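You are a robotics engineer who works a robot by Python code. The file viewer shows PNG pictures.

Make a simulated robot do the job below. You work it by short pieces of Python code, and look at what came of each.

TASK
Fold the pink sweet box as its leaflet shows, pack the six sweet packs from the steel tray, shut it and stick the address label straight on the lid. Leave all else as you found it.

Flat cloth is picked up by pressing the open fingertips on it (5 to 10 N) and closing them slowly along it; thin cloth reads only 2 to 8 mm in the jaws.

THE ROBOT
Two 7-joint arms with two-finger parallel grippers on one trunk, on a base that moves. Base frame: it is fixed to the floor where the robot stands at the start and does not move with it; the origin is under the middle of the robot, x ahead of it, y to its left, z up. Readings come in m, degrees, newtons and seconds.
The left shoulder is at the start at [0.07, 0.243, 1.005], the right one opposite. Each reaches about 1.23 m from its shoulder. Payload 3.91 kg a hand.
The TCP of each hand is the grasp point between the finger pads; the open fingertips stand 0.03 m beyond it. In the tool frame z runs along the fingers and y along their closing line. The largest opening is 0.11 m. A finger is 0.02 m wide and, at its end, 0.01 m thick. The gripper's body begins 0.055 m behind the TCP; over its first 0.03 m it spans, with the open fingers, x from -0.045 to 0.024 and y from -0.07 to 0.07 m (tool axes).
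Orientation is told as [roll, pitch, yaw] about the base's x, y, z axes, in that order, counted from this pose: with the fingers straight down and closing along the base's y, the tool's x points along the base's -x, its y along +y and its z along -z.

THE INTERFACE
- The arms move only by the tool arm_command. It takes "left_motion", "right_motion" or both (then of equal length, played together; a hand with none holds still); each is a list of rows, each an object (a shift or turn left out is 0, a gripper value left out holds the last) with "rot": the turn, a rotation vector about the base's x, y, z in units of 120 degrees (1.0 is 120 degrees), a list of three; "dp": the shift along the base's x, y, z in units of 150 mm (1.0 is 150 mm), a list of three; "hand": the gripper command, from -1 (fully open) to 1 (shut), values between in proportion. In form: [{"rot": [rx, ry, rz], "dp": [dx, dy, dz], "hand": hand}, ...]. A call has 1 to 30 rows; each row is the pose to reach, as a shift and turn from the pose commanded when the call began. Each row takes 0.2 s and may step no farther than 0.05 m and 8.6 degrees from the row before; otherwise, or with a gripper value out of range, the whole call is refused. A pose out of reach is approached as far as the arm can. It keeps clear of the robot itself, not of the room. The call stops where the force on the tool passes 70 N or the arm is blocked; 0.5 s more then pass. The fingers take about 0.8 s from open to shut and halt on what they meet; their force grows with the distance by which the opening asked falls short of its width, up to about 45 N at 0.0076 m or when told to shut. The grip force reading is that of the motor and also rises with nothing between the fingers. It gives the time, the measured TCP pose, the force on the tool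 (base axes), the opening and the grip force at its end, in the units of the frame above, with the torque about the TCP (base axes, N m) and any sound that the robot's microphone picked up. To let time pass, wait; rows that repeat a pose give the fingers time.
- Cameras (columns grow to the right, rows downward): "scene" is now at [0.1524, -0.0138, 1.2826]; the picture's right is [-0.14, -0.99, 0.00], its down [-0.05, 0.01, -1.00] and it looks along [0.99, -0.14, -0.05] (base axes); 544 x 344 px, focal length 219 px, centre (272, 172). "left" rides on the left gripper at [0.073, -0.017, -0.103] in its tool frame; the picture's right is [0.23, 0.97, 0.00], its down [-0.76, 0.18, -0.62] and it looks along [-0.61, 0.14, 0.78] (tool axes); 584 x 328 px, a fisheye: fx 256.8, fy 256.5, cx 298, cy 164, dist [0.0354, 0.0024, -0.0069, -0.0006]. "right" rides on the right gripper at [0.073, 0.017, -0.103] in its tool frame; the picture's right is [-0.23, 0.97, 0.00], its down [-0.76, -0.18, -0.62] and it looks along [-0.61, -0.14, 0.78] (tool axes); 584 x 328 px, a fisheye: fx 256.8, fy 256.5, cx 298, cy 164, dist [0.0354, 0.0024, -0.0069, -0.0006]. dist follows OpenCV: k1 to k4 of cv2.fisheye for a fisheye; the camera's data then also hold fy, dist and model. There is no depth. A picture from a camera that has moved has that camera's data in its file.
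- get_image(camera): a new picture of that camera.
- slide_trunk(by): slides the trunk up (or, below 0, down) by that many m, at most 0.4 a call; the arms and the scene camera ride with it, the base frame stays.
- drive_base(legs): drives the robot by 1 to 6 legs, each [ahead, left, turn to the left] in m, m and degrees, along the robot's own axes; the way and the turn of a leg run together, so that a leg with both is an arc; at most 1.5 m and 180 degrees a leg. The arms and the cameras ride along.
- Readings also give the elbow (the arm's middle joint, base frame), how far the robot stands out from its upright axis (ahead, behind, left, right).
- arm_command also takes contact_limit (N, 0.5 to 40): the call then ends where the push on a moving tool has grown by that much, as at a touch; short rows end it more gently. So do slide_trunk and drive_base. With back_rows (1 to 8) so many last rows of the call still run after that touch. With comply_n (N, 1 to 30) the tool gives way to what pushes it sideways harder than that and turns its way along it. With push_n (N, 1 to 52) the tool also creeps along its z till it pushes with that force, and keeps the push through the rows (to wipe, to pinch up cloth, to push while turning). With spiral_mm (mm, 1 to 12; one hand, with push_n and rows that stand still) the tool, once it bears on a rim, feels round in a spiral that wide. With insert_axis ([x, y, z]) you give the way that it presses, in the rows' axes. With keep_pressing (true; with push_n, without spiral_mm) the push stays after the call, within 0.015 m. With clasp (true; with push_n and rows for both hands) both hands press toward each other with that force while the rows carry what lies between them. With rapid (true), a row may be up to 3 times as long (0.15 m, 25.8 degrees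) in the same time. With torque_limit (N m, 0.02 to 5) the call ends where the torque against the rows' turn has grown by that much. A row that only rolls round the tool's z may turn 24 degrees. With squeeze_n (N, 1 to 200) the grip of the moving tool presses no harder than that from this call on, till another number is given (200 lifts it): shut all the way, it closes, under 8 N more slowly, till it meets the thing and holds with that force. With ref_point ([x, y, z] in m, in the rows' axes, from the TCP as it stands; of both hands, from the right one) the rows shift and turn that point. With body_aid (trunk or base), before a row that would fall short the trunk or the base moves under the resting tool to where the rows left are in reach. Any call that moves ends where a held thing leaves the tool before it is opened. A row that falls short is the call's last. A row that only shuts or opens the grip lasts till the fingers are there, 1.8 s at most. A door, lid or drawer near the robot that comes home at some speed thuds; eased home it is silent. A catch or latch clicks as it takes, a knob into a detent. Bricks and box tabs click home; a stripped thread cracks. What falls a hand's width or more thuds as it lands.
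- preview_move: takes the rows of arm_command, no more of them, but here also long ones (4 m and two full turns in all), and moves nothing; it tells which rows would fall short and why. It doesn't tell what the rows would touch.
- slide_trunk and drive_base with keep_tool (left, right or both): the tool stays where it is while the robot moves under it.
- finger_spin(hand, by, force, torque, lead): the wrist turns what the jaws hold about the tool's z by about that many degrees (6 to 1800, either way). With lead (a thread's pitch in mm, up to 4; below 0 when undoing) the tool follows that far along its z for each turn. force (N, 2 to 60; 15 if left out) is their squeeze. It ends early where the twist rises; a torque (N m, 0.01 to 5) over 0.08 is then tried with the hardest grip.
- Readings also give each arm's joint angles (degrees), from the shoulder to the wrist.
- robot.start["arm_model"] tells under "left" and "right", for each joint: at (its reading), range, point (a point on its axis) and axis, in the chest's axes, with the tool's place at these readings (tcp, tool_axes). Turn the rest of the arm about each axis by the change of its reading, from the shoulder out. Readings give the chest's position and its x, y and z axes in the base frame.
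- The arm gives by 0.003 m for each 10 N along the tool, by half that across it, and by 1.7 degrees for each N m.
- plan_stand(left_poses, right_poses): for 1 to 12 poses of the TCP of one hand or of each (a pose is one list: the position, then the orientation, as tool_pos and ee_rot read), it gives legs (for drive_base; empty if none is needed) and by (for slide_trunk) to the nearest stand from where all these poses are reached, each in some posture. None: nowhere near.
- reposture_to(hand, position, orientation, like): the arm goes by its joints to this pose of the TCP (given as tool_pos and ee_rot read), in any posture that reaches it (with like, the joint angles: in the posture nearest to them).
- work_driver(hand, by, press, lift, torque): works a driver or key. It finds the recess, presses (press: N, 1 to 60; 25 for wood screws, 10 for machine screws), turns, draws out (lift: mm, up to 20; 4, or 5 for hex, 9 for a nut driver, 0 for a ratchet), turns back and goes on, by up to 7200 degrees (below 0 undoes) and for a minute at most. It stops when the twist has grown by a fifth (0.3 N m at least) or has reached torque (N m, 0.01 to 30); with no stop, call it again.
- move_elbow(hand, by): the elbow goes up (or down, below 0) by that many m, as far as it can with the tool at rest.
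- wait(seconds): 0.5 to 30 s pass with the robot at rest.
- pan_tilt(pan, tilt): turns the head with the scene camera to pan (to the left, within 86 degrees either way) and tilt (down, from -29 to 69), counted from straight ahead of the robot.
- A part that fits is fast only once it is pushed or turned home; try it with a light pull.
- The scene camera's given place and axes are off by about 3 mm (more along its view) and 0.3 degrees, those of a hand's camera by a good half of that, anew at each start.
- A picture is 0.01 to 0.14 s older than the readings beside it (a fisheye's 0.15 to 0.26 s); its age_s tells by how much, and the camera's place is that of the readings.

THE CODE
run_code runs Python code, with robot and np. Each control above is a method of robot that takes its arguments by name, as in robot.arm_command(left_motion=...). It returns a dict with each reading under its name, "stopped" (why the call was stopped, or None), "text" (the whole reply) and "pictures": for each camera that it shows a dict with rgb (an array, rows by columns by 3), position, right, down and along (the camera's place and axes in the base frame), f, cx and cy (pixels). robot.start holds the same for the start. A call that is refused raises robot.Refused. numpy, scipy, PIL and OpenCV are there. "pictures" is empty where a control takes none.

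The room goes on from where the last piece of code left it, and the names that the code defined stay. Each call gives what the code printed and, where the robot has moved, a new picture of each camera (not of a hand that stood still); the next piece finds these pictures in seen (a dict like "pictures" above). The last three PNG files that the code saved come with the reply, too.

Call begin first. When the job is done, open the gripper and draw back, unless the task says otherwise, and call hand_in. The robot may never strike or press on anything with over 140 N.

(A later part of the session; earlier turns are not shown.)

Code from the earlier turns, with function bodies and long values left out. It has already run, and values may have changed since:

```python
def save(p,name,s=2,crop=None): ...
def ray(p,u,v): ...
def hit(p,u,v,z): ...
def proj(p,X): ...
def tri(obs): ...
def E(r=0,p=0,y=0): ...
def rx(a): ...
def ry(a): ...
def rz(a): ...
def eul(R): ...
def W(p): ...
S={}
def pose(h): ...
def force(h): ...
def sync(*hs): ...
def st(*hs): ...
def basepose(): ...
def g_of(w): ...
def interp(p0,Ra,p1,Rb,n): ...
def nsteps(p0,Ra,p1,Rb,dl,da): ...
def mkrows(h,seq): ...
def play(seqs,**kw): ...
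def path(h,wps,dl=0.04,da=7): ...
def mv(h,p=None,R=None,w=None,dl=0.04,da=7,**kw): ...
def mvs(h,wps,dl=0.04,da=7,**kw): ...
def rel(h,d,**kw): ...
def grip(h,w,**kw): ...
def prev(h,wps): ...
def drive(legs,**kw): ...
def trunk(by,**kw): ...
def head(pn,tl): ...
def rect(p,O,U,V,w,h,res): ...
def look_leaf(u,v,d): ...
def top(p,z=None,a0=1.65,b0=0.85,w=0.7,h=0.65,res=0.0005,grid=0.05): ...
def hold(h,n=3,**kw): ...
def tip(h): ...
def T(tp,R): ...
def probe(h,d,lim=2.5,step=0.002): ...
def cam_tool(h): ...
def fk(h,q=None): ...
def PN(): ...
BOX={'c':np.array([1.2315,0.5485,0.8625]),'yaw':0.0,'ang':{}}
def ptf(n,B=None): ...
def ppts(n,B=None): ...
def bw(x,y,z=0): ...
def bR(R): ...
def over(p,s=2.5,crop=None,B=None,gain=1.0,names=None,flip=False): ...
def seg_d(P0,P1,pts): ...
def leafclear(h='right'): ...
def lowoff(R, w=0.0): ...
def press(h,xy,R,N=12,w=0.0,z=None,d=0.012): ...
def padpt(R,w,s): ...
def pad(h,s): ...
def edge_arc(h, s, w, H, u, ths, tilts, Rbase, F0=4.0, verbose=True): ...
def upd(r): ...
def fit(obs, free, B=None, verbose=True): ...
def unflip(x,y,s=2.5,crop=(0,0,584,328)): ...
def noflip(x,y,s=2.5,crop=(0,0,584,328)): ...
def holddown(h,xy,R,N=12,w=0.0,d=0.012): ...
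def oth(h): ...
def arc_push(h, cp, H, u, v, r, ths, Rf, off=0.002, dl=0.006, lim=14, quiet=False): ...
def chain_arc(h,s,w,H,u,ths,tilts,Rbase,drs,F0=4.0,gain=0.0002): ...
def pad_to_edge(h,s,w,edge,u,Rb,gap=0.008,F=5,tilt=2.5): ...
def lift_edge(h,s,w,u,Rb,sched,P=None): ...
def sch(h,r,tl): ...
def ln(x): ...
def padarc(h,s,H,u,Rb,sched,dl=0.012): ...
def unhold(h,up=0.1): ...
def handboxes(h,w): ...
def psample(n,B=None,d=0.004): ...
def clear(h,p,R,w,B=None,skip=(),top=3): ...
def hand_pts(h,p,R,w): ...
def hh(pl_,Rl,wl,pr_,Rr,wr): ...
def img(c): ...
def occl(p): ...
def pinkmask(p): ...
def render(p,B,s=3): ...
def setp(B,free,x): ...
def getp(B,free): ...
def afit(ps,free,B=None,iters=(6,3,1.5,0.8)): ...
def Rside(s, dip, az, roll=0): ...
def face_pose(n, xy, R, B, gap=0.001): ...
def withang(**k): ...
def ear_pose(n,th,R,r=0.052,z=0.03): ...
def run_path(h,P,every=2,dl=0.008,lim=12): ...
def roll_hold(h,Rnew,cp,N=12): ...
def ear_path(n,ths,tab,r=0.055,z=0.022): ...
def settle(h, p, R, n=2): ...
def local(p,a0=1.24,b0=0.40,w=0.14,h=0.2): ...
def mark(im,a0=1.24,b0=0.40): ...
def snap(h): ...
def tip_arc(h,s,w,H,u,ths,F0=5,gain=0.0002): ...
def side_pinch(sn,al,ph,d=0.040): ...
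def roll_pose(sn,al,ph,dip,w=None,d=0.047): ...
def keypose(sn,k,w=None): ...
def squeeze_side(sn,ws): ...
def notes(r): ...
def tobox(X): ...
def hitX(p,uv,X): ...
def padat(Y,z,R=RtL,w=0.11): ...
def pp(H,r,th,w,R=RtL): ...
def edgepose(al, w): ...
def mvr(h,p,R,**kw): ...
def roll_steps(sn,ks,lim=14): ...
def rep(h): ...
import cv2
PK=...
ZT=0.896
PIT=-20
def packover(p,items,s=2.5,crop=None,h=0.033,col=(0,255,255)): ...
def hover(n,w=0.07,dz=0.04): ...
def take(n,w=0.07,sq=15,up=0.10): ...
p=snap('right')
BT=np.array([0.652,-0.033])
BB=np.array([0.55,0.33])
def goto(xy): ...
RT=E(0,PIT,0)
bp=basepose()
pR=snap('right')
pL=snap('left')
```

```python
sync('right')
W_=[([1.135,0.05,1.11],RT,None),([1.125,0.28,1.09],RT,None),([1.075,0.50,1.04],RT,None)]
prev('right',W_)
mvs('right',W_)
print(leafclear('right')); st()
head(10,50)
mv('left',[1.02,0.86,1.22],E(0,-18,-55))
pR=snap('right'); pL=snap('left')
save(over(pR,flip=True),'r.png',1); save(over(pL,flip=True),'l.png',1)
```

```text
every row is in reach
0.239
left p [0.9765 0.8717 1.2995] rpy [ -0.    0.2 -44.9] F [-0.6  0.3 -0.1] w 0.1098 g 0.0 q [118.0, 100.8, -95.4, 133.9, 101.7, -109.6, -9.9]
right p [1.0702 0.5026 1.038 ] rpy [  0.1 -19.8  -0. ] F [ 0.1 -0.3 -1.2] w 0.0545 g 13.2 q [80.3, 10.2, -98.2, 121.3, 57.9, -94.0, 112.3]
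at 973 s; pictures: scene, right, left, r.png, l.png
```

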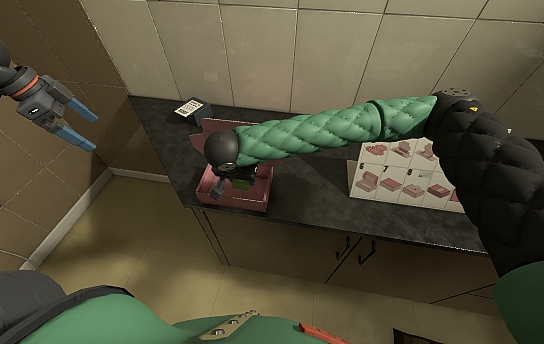

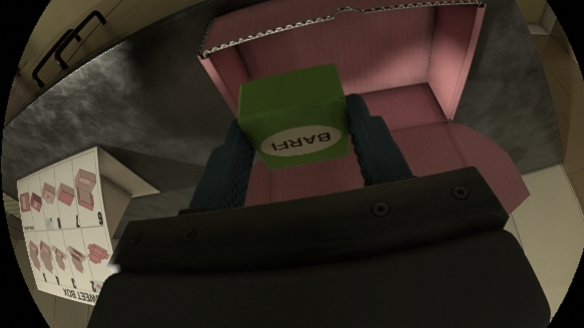

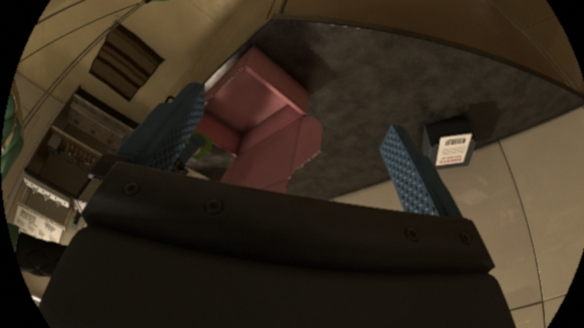

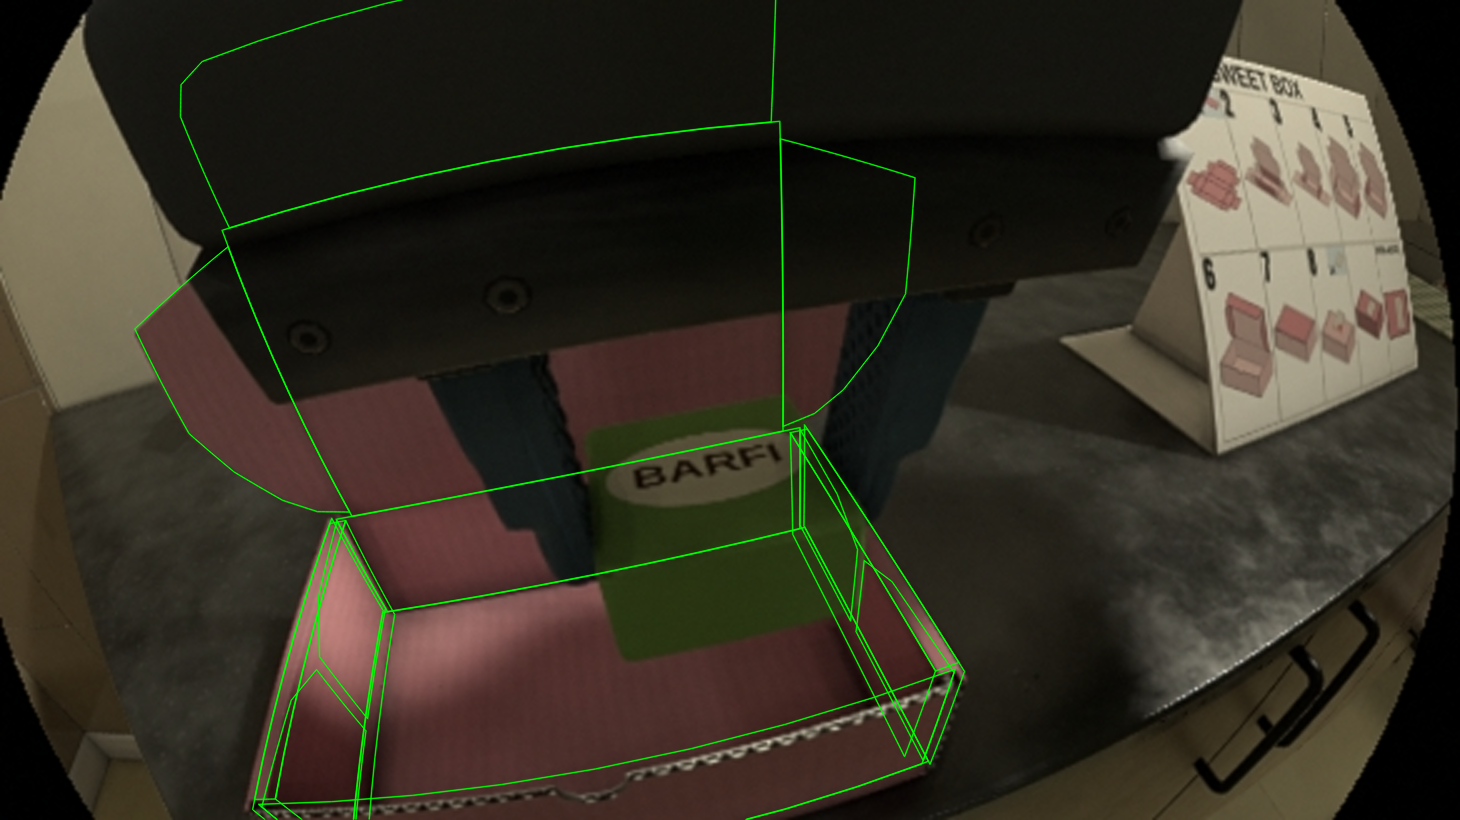

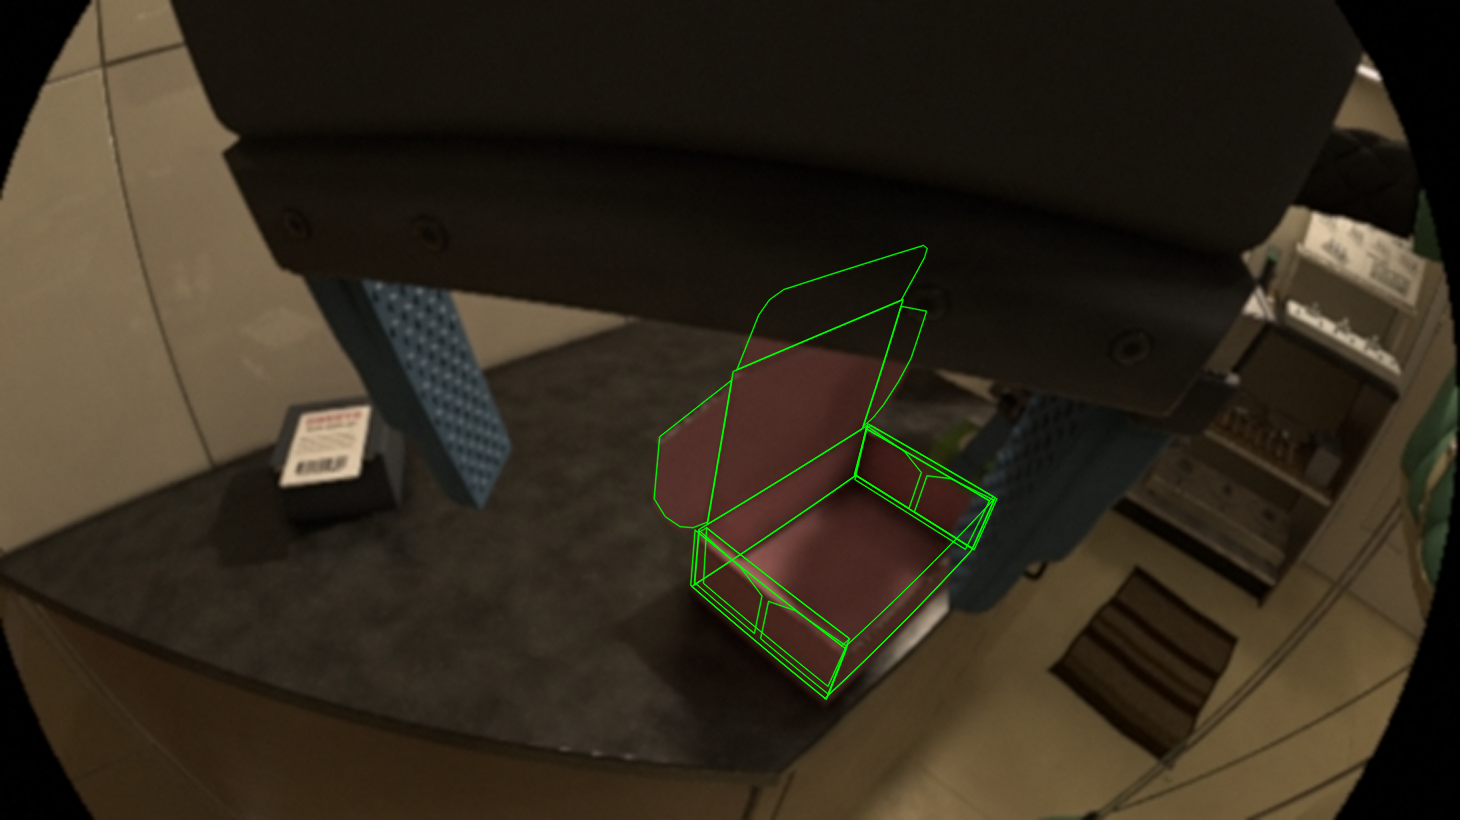

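```python
def put(X,Y,wrel=0.060,zin=0.965,look=True):
    R=bR(E(0,PIT,0)); tp=bw(X+0.003,Y,0); tp[2]=0.877
    hi=tp.copy(); hi[2]=zin
    pre=hi+bR(np.eye(3))@np.array([-0.02 if X>0 else 0,0,0.01])
    mvs('right',[(T(pre,R),R,None),(T(hi,R),R,None)],dl=0.025)
    settle('right',T(hi,R),R)
    mv('right',T(tp+[0,0,0.012],R),R,dl=0.005,contact_limit=3)
    t=tip('right'); print('mid',tobox(t),force('right'),S['stopped'])
    if t[2]>0.893: print('BLOCKED'); return False
    mv('right',T(tp+[0,0,-0.006],R),R,dl=0.002,contact_limit=2.5)
    t=tip('right'); print('down',tobox(t),t[2],force('right'),S['stopped'])
    if t[2]>0.884: print('BLOCKED'); return False
    sync('right')
    grip('right',wrel); hold('right',2); print('open',S['right_width'],force('right'))
    rel('right',[0,0,0.03],dl=0.006); print('F',force('right'))
    rel('right',[-0.02 if X>0 else 0,0,0.06],dl=0.015)
    return True
R=bR(E(0,PIT,0))
for X,Y in((0.036,-0.067),(0.036,0.067),(-0.029,0.067)):
    prev('right',[(T(bw(X+0.003,Y,0.1),R),R,None),(T(bw(X+0.003,Y,0.012),R),R,None)])
ok=put(0.036,-0.067)
st()
pR=snap('right'); pL=img('left')
save(over(pR,flip=True),'r.png',1); save(over(pL,flip=True),'l.png',1)
```

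```text
every row is in reach
every row is in reach
every row is in reach
mid [ 0.0397 -0.0678  0.0254] [-0.1355  0.0404 -2.    ] None
STOPPED stopped in row 7 (right hand): the force on the tool changed by as much as was asked; the commanded pose now lies on the row's line, as far along as the tool got
down [ 0.0407 -0.0676  0.0172] 0.8789209275540709 [-0.359   0.0332 -0.7   ] stopped in row 7 (right hand): the force on the tool changed by as much as was asked; the commanded pose now lies on the row's line, as far along as the tool got
open 0.0595 [ 1.0295 -0.0118  0.2   ]
F [ 0.4066 -0.1212  0.2   ]
left p [1.021  0.8603 1.2191] rpy [ -0.2 -18.2 -54.7] F [ 0.  -0.4  0. ] w 0.1098 g 0.2 q [113.4, 104.8, -102.9, 131.9, 100.1, -84.9, -26.5]
right p [1.1521 0.4849 0.9988] rpy [ -0.1 -20.    1.3] F [ 0.1  0.3 -0.4] w 0.0595 g 0.0 q [79.3, 14.1, -99.9, 114.0, 55.3, -86.9, 102.5]
at 989 s; pictures: scene, right, r.png, l.png
```

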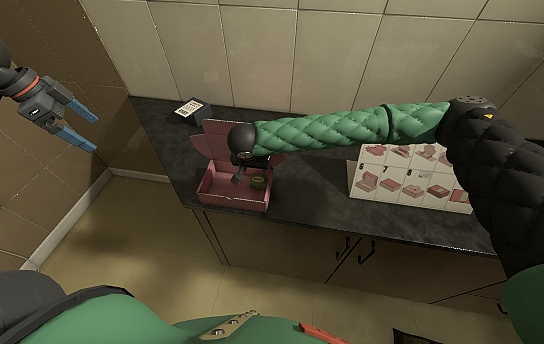

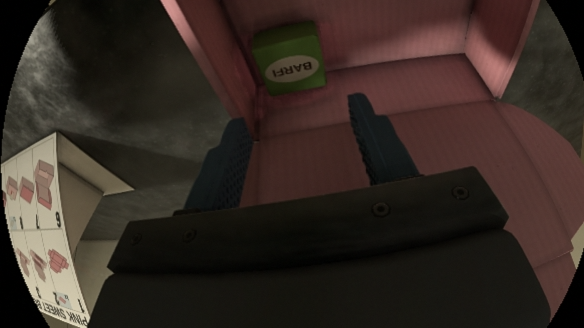

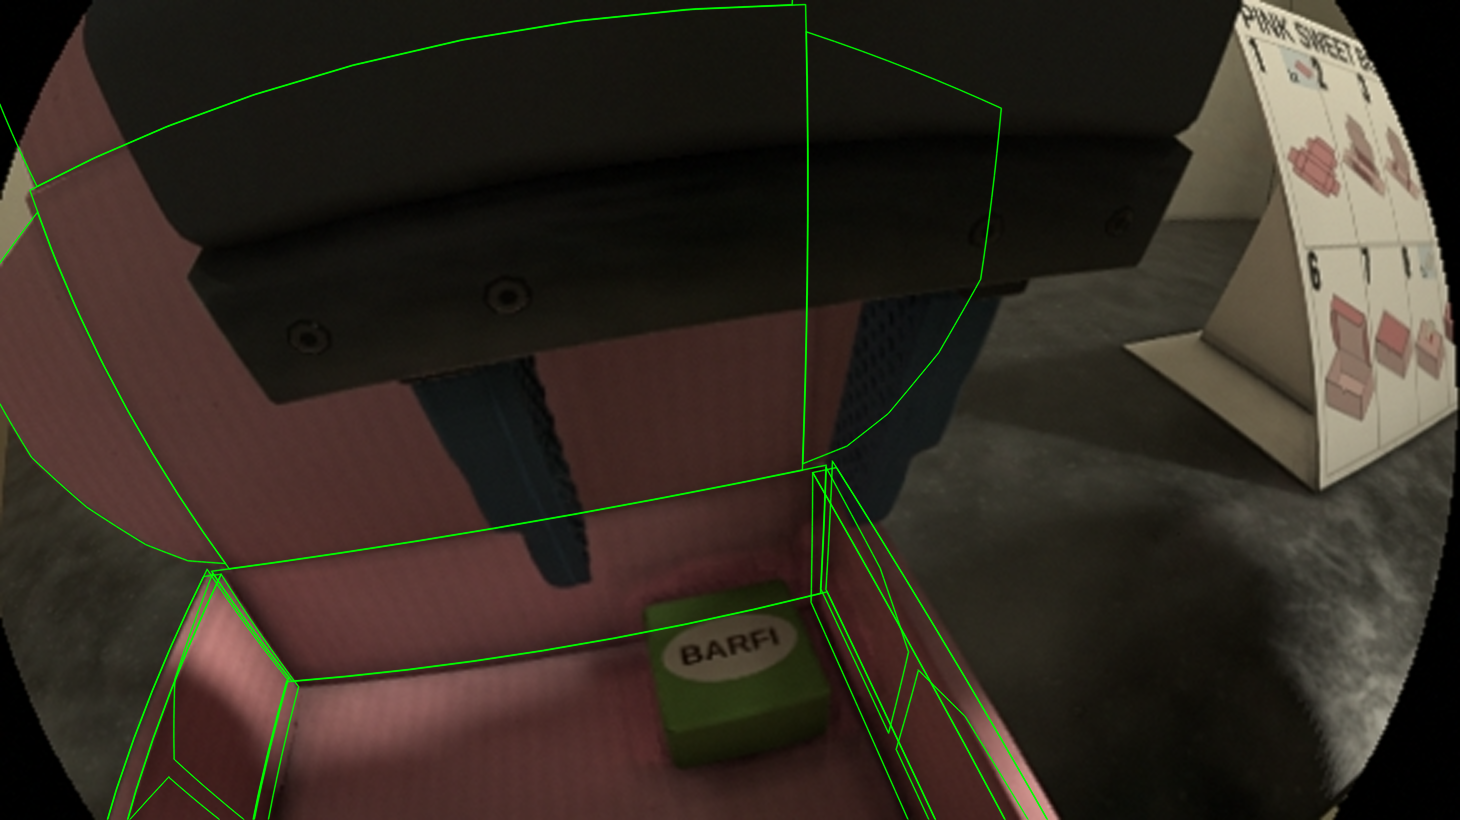

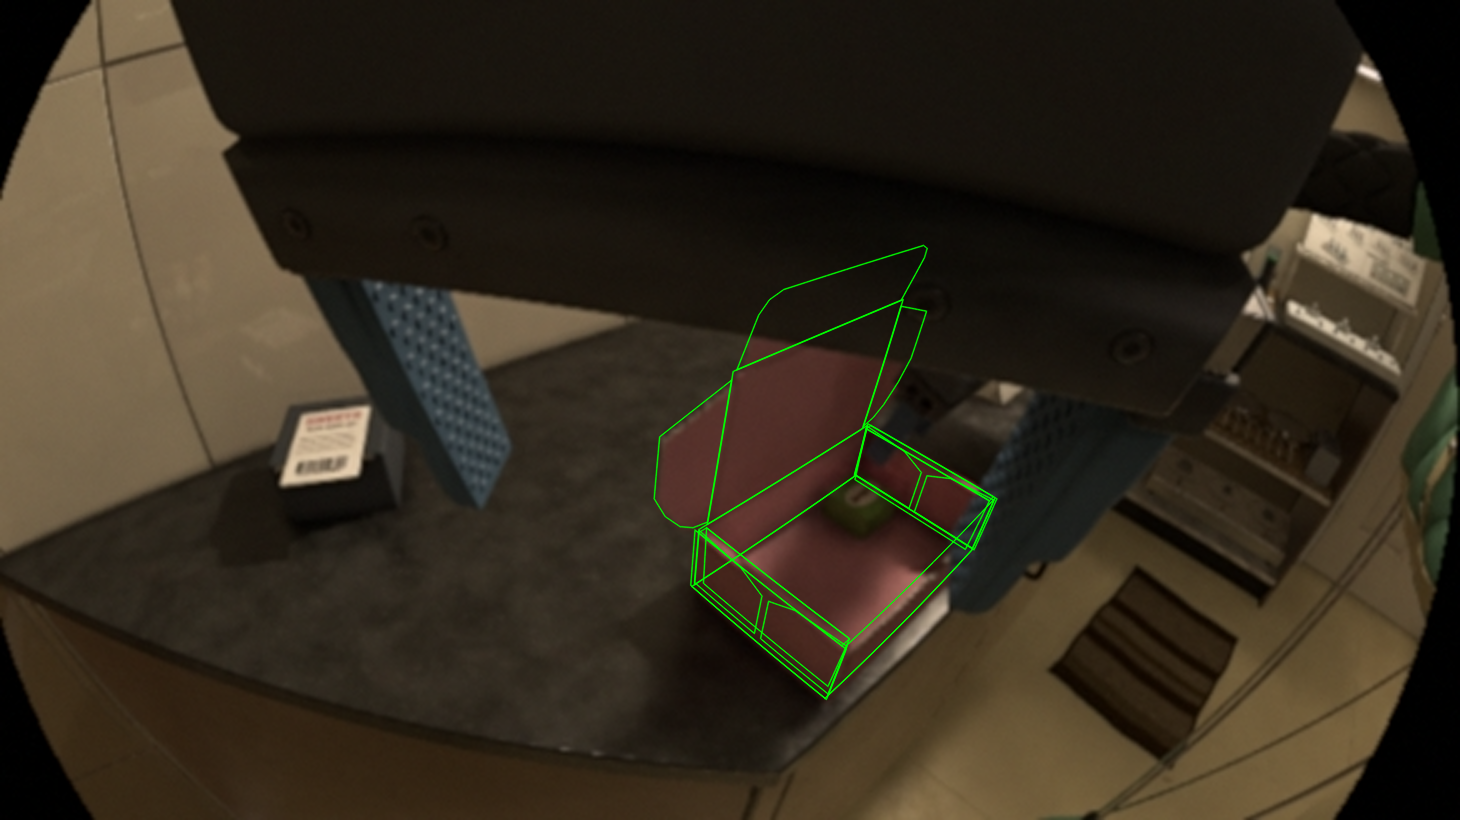

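```python
del PK['G2']
mv('left',[1.01,0.87,1.28],E(0,-18,-55))
def to_tray():
    mvs('right',[([1.11,0.49,1.04],RT,None),([1.125,0.28,1.09],RT,0.07),([1.135,0.05,1.11],RT,None),([1.07,-0.20,1.15],RT,None)])
    goto(BT)
    mvs('right',[([1.22,-0.80,1.10],RT,None)])
def to_box():
    mvs('right',[([1.22,-0.80,1.10],RT,None),([1.17,-0.55,1.15],RT,None)])
    goto(BB+[0,0.008])
    mvs('right',[([1.135,0.05,1.11],RT,None),([1.125,0.28,1.09],RT,None),([1.09,0.50,1.04],RT,None)])
    print('at box w',S['right_width'])
to_tray(); st()
pH=hover('R2',w=0.066)
```

```text
base [ 0.6588 -0.0331  0.2   ]  None
left p [1.1155 0.5141 1.2812] rpy [ -0.2 -18.1 -54.3] F [-0.4  0.   0.1] w 0.1098 g 0.1 q [116.6, 104.1, -97.4, 129.8, 105.5, -92.0, -26.1]
right p [ 1.2237 -0.8005  1.1011] rpy [  0.2 -20.2  -0.2] F [-0.2  0.1  0.5] w 0.0697 g 0.1 q [86.0, 102.1, -94.3, 107.2, 86.2, -61.6, 6.5]
at 1007 s; pictures: scene, right, left, r.png
```

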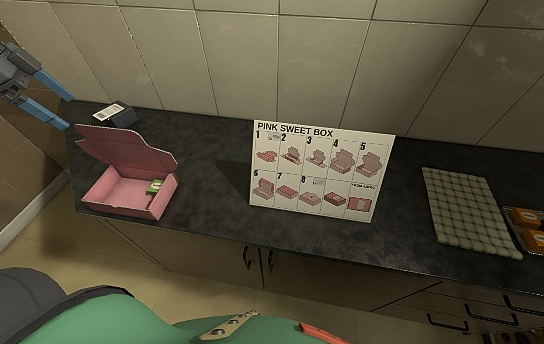

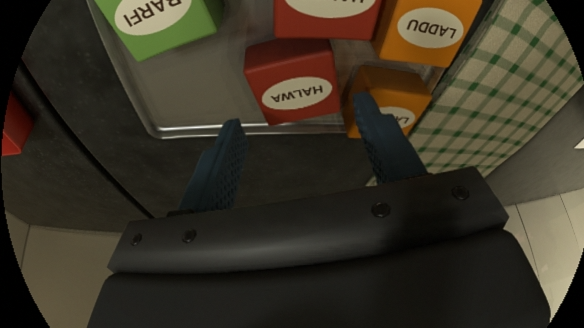

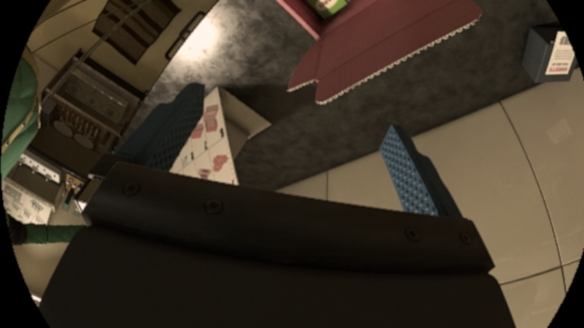

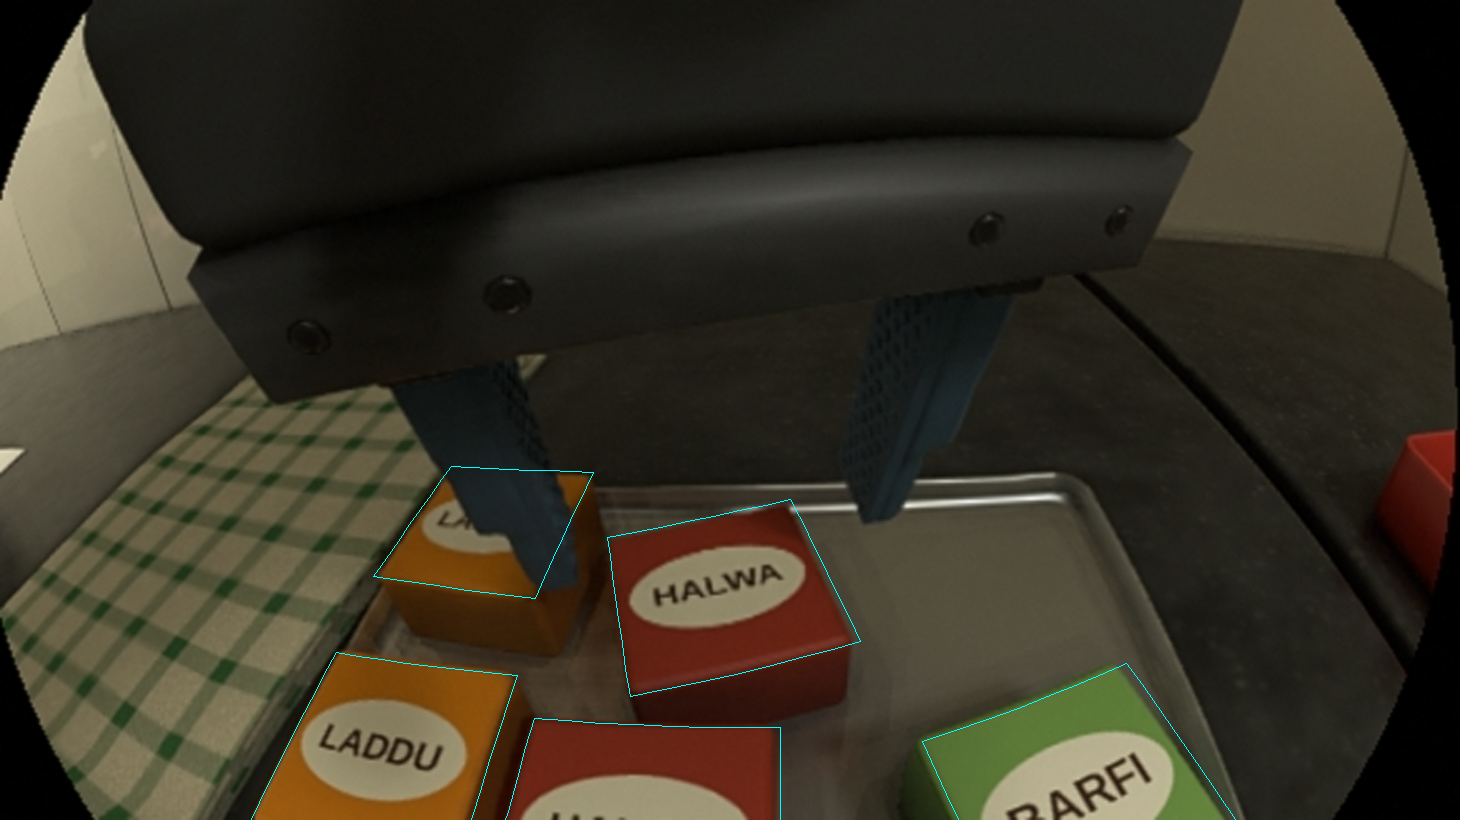

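```python
PK['R2'][1]+=0.001
if take('R2',w=0.066,sq=22):
    del PK['R2']
    to_box()
    if S['right_width']>0.045:
        ok=put(0.036,0.067)
pR=snap('right'); pL=snap('left')
save(over(pR,flip=True),'r.png',1); save(over(pL,flip=True),'l.png',1)
```

```text
down [ 1.2674 -0.8699  0.8771] [0.3994 0.1023 0.4   ] None
w 0.0543 g 21.1 [ 0.2639  0.1427 -0.1   ]
lifted w 0.0543 [-0.4398 -0.2378 -0.9   ]
base [0.5531 0.3371 0.3   ]  None
at box w 0.0543
mid [0.0377 0.0687 0.0275] [-0.561  -0.6444 -0.7   ] None
STOPPED stopped in row 8 (right hand): the force on the tool changed by as much as was asked; the commanded pose now lies on the row's line, as far along as the tool got
down [0.0369 0.0681 0.0151] 0.8768096078086409 [ 0.5897 -0.2496 -0.9   ] stopped in row 8 (right hand): the force on the tool changed by as much as was asked; the commanded pose now lies on the row's line, as far along as the tool got
open 0.0602 [ 0.1902 -0.3519  0.6   ]
F [ 0.4352 -1.0152 -0.3   ]
at 1043 s; pictures: scene, right, left, r.png, l.png
```

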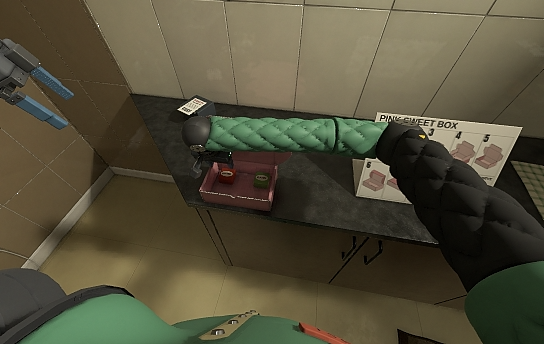

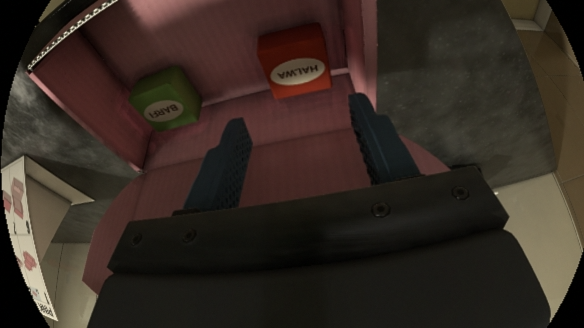

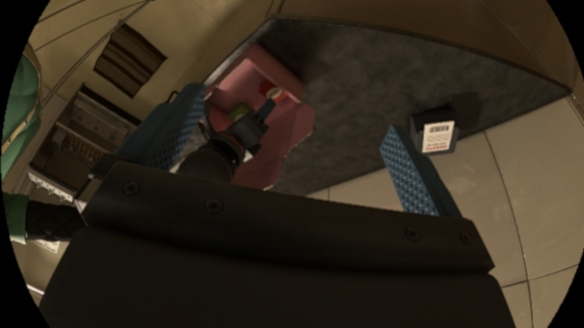

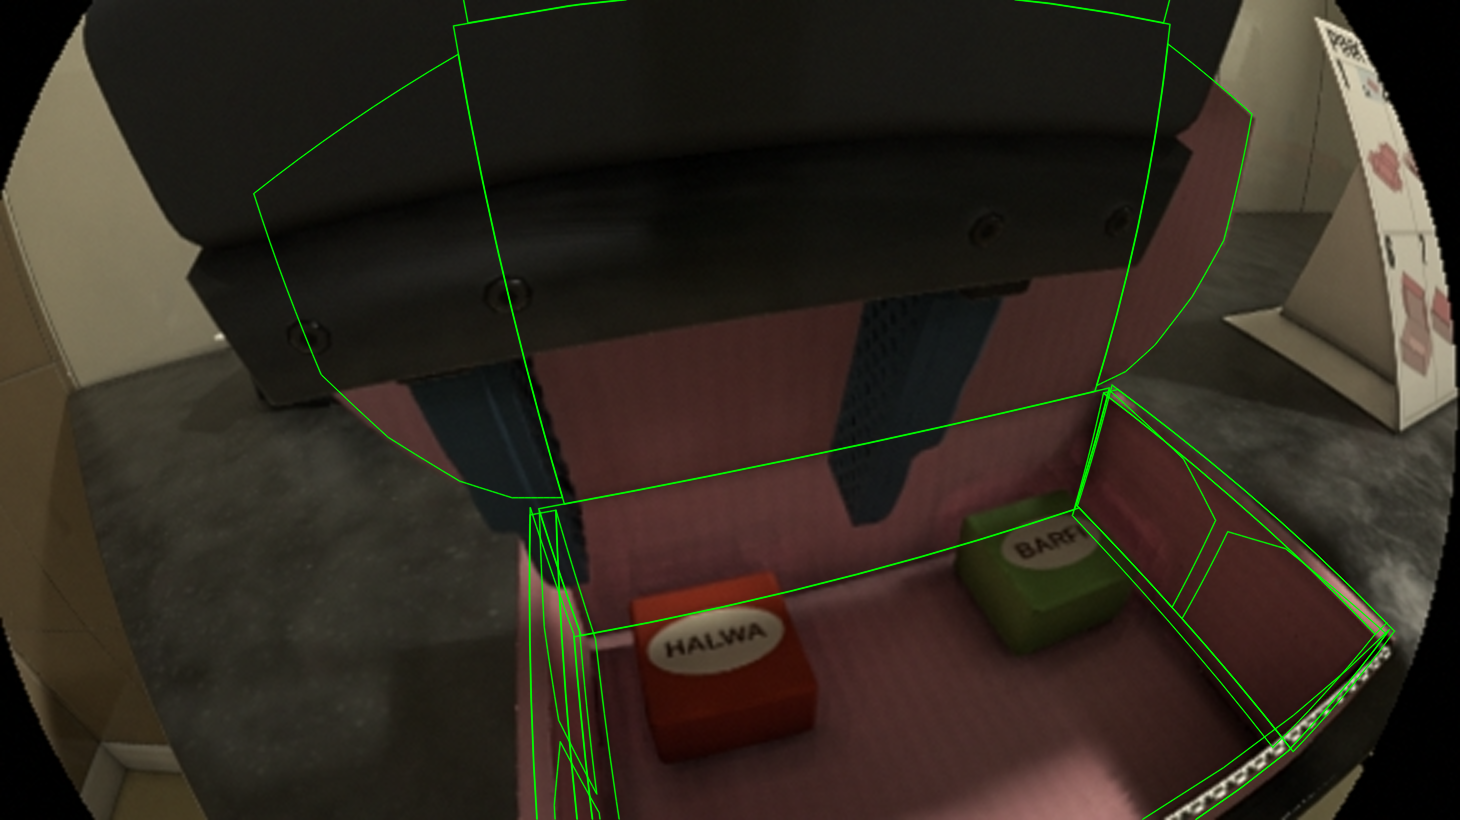

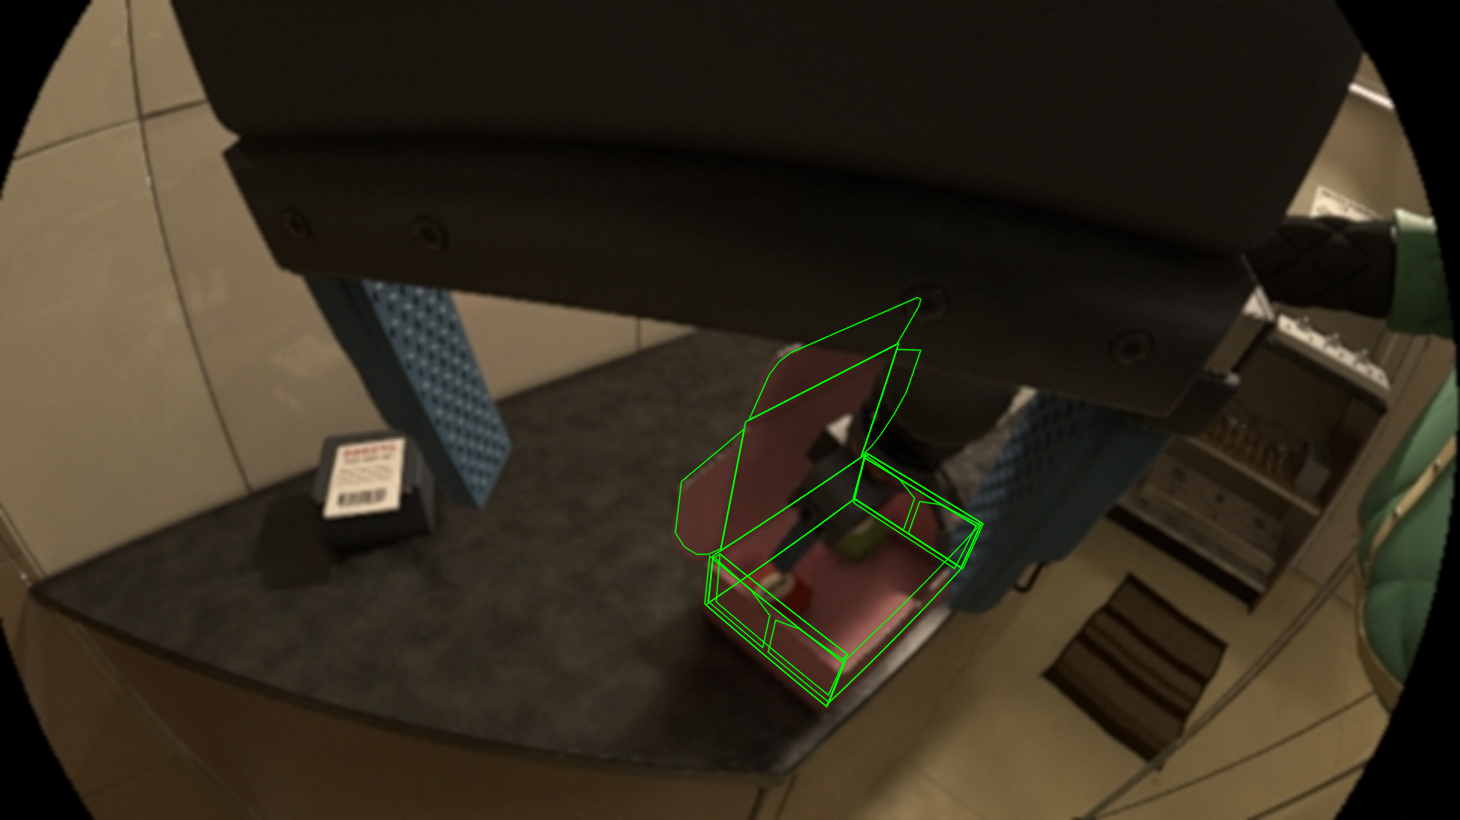

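```python
def boxlook(show=True):
    mv('right',[1.115,0.55,1.05],E(0,-14,0),0.11)
    p=snap('right')
    c=BOX['c']
    if show:
        save(top(p,z=0.896,a0=c[0]+0.10,b0=c[1]+0.15,w=0.30,h=0.21,res=0.0003,grid=0.02),'t.png',1)
        save(top(p,z=0.931,a0=c[0]+0.10,b0=c[1]+0.15,w=0.30,h=0.21,res=0.0003,grid=0.02),'t2.png',1)
        save(over(p,flip=True),'r.png',1)
    return p
pR=boxlook()
```

```text
at 1045 s; pictures: scene, right, t.png, t2.png, r.png
```

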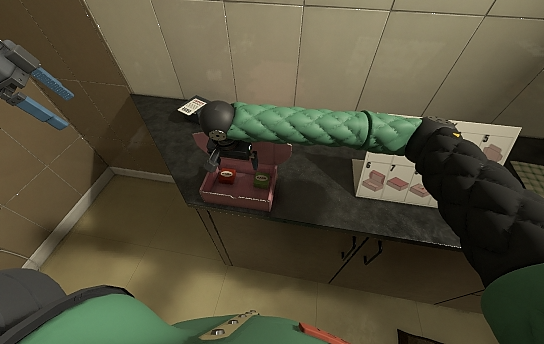

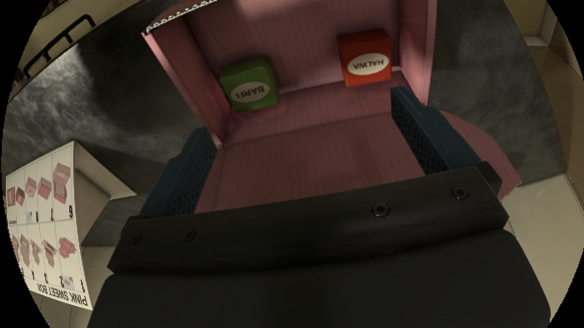

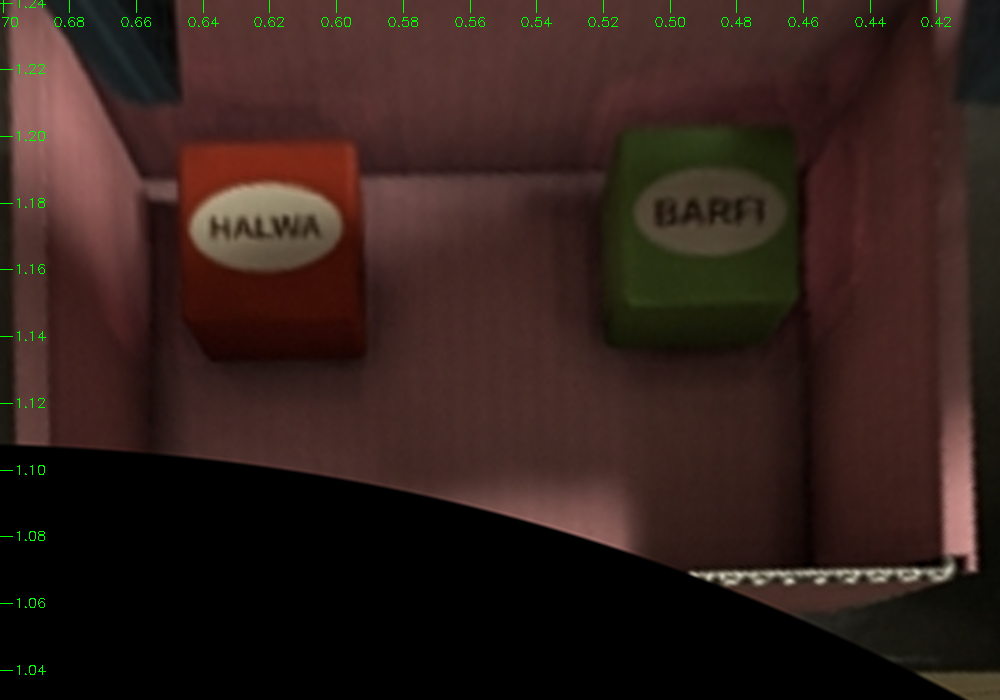

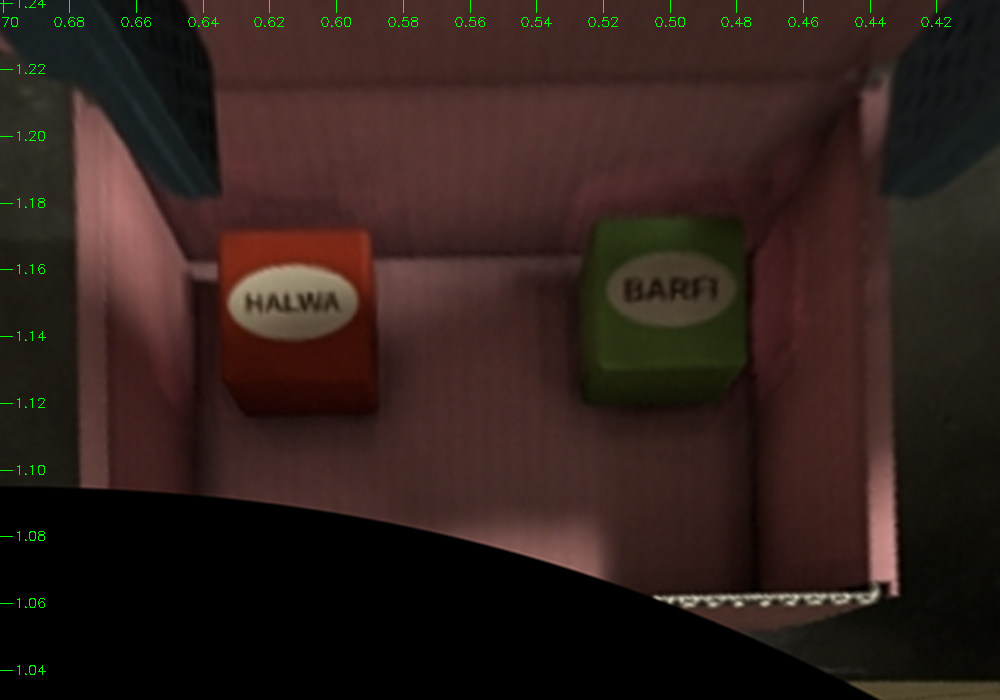

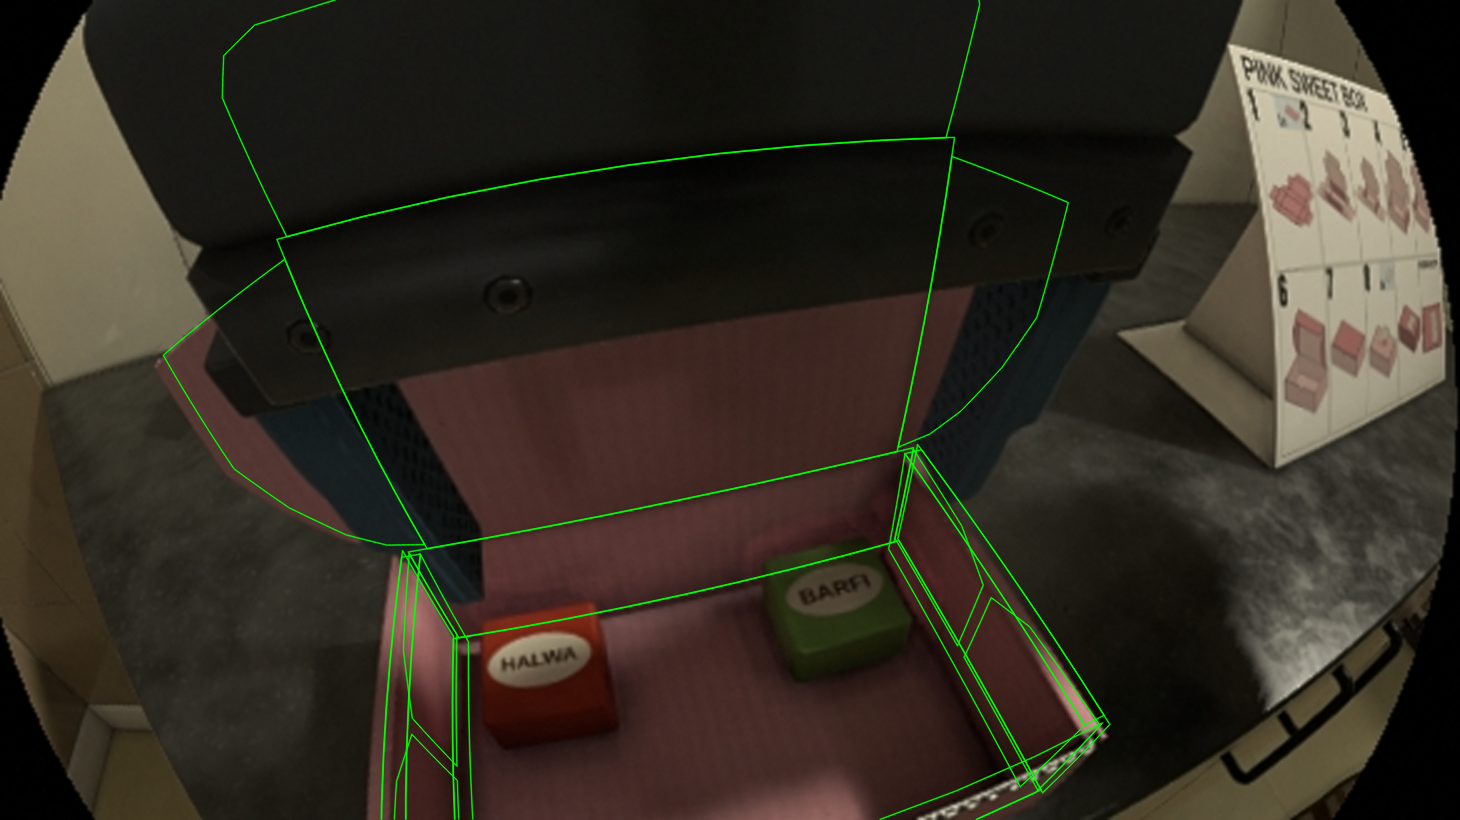

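```python
BOX['c']=np.array([1.139,0.555,0.8617]); BOX['yaw']=1.1; BOX['ang']['front']=87
def spread(X,Y=0.0,w1=0.068):
    R=bR(E(0,PIT,0)); tp=bw(X+0.003,Y,0); tp[2]=0.875
    hi=tp.copy(); hi[2]=0.95
    mvs('right',[(T(hi+[-0.02,0,0.02],R),R,0.045),(T(hi,R),R,0.045)],dl=0.025)
    settle('right',T(hi,R),R)
    mv('right',T(tp,R),R,dl=0.005,contact_limit=3)
    print(tobox(tip('right')),S['stopped'])
    for w in np.arange(0.052,w1+1e-4,0.004):
        grip('right',float(w))
    hold('right',2); print(S['right_width'],force('right'))
    grip('right',0.055); hold('right',1)
    rel('right',[0,0,0.04],dl=0.012); rel('right',[-0.02,0,0.05],dl=0.02)
spread(0.036)
pR=boxlook(False); c=BOX['c']
save(top(pR,z=0.896,a0=c[0]+0.10,b0=c[1]+0.15,w=0.30,h=0.21,res=0.0003,grid=0.02),'t.png',1)
to_tray()
pH=hover('O2',w=0.068)
```

```text
[0.0407 0.0004 0.0136] None
0.0677 [-0.6633 -0.245  -0.2   ]
base [ 0.6472 -0.0207  0.    ]  None
at 1079 s; pictures: scene, right, left, t.png, r.png
```

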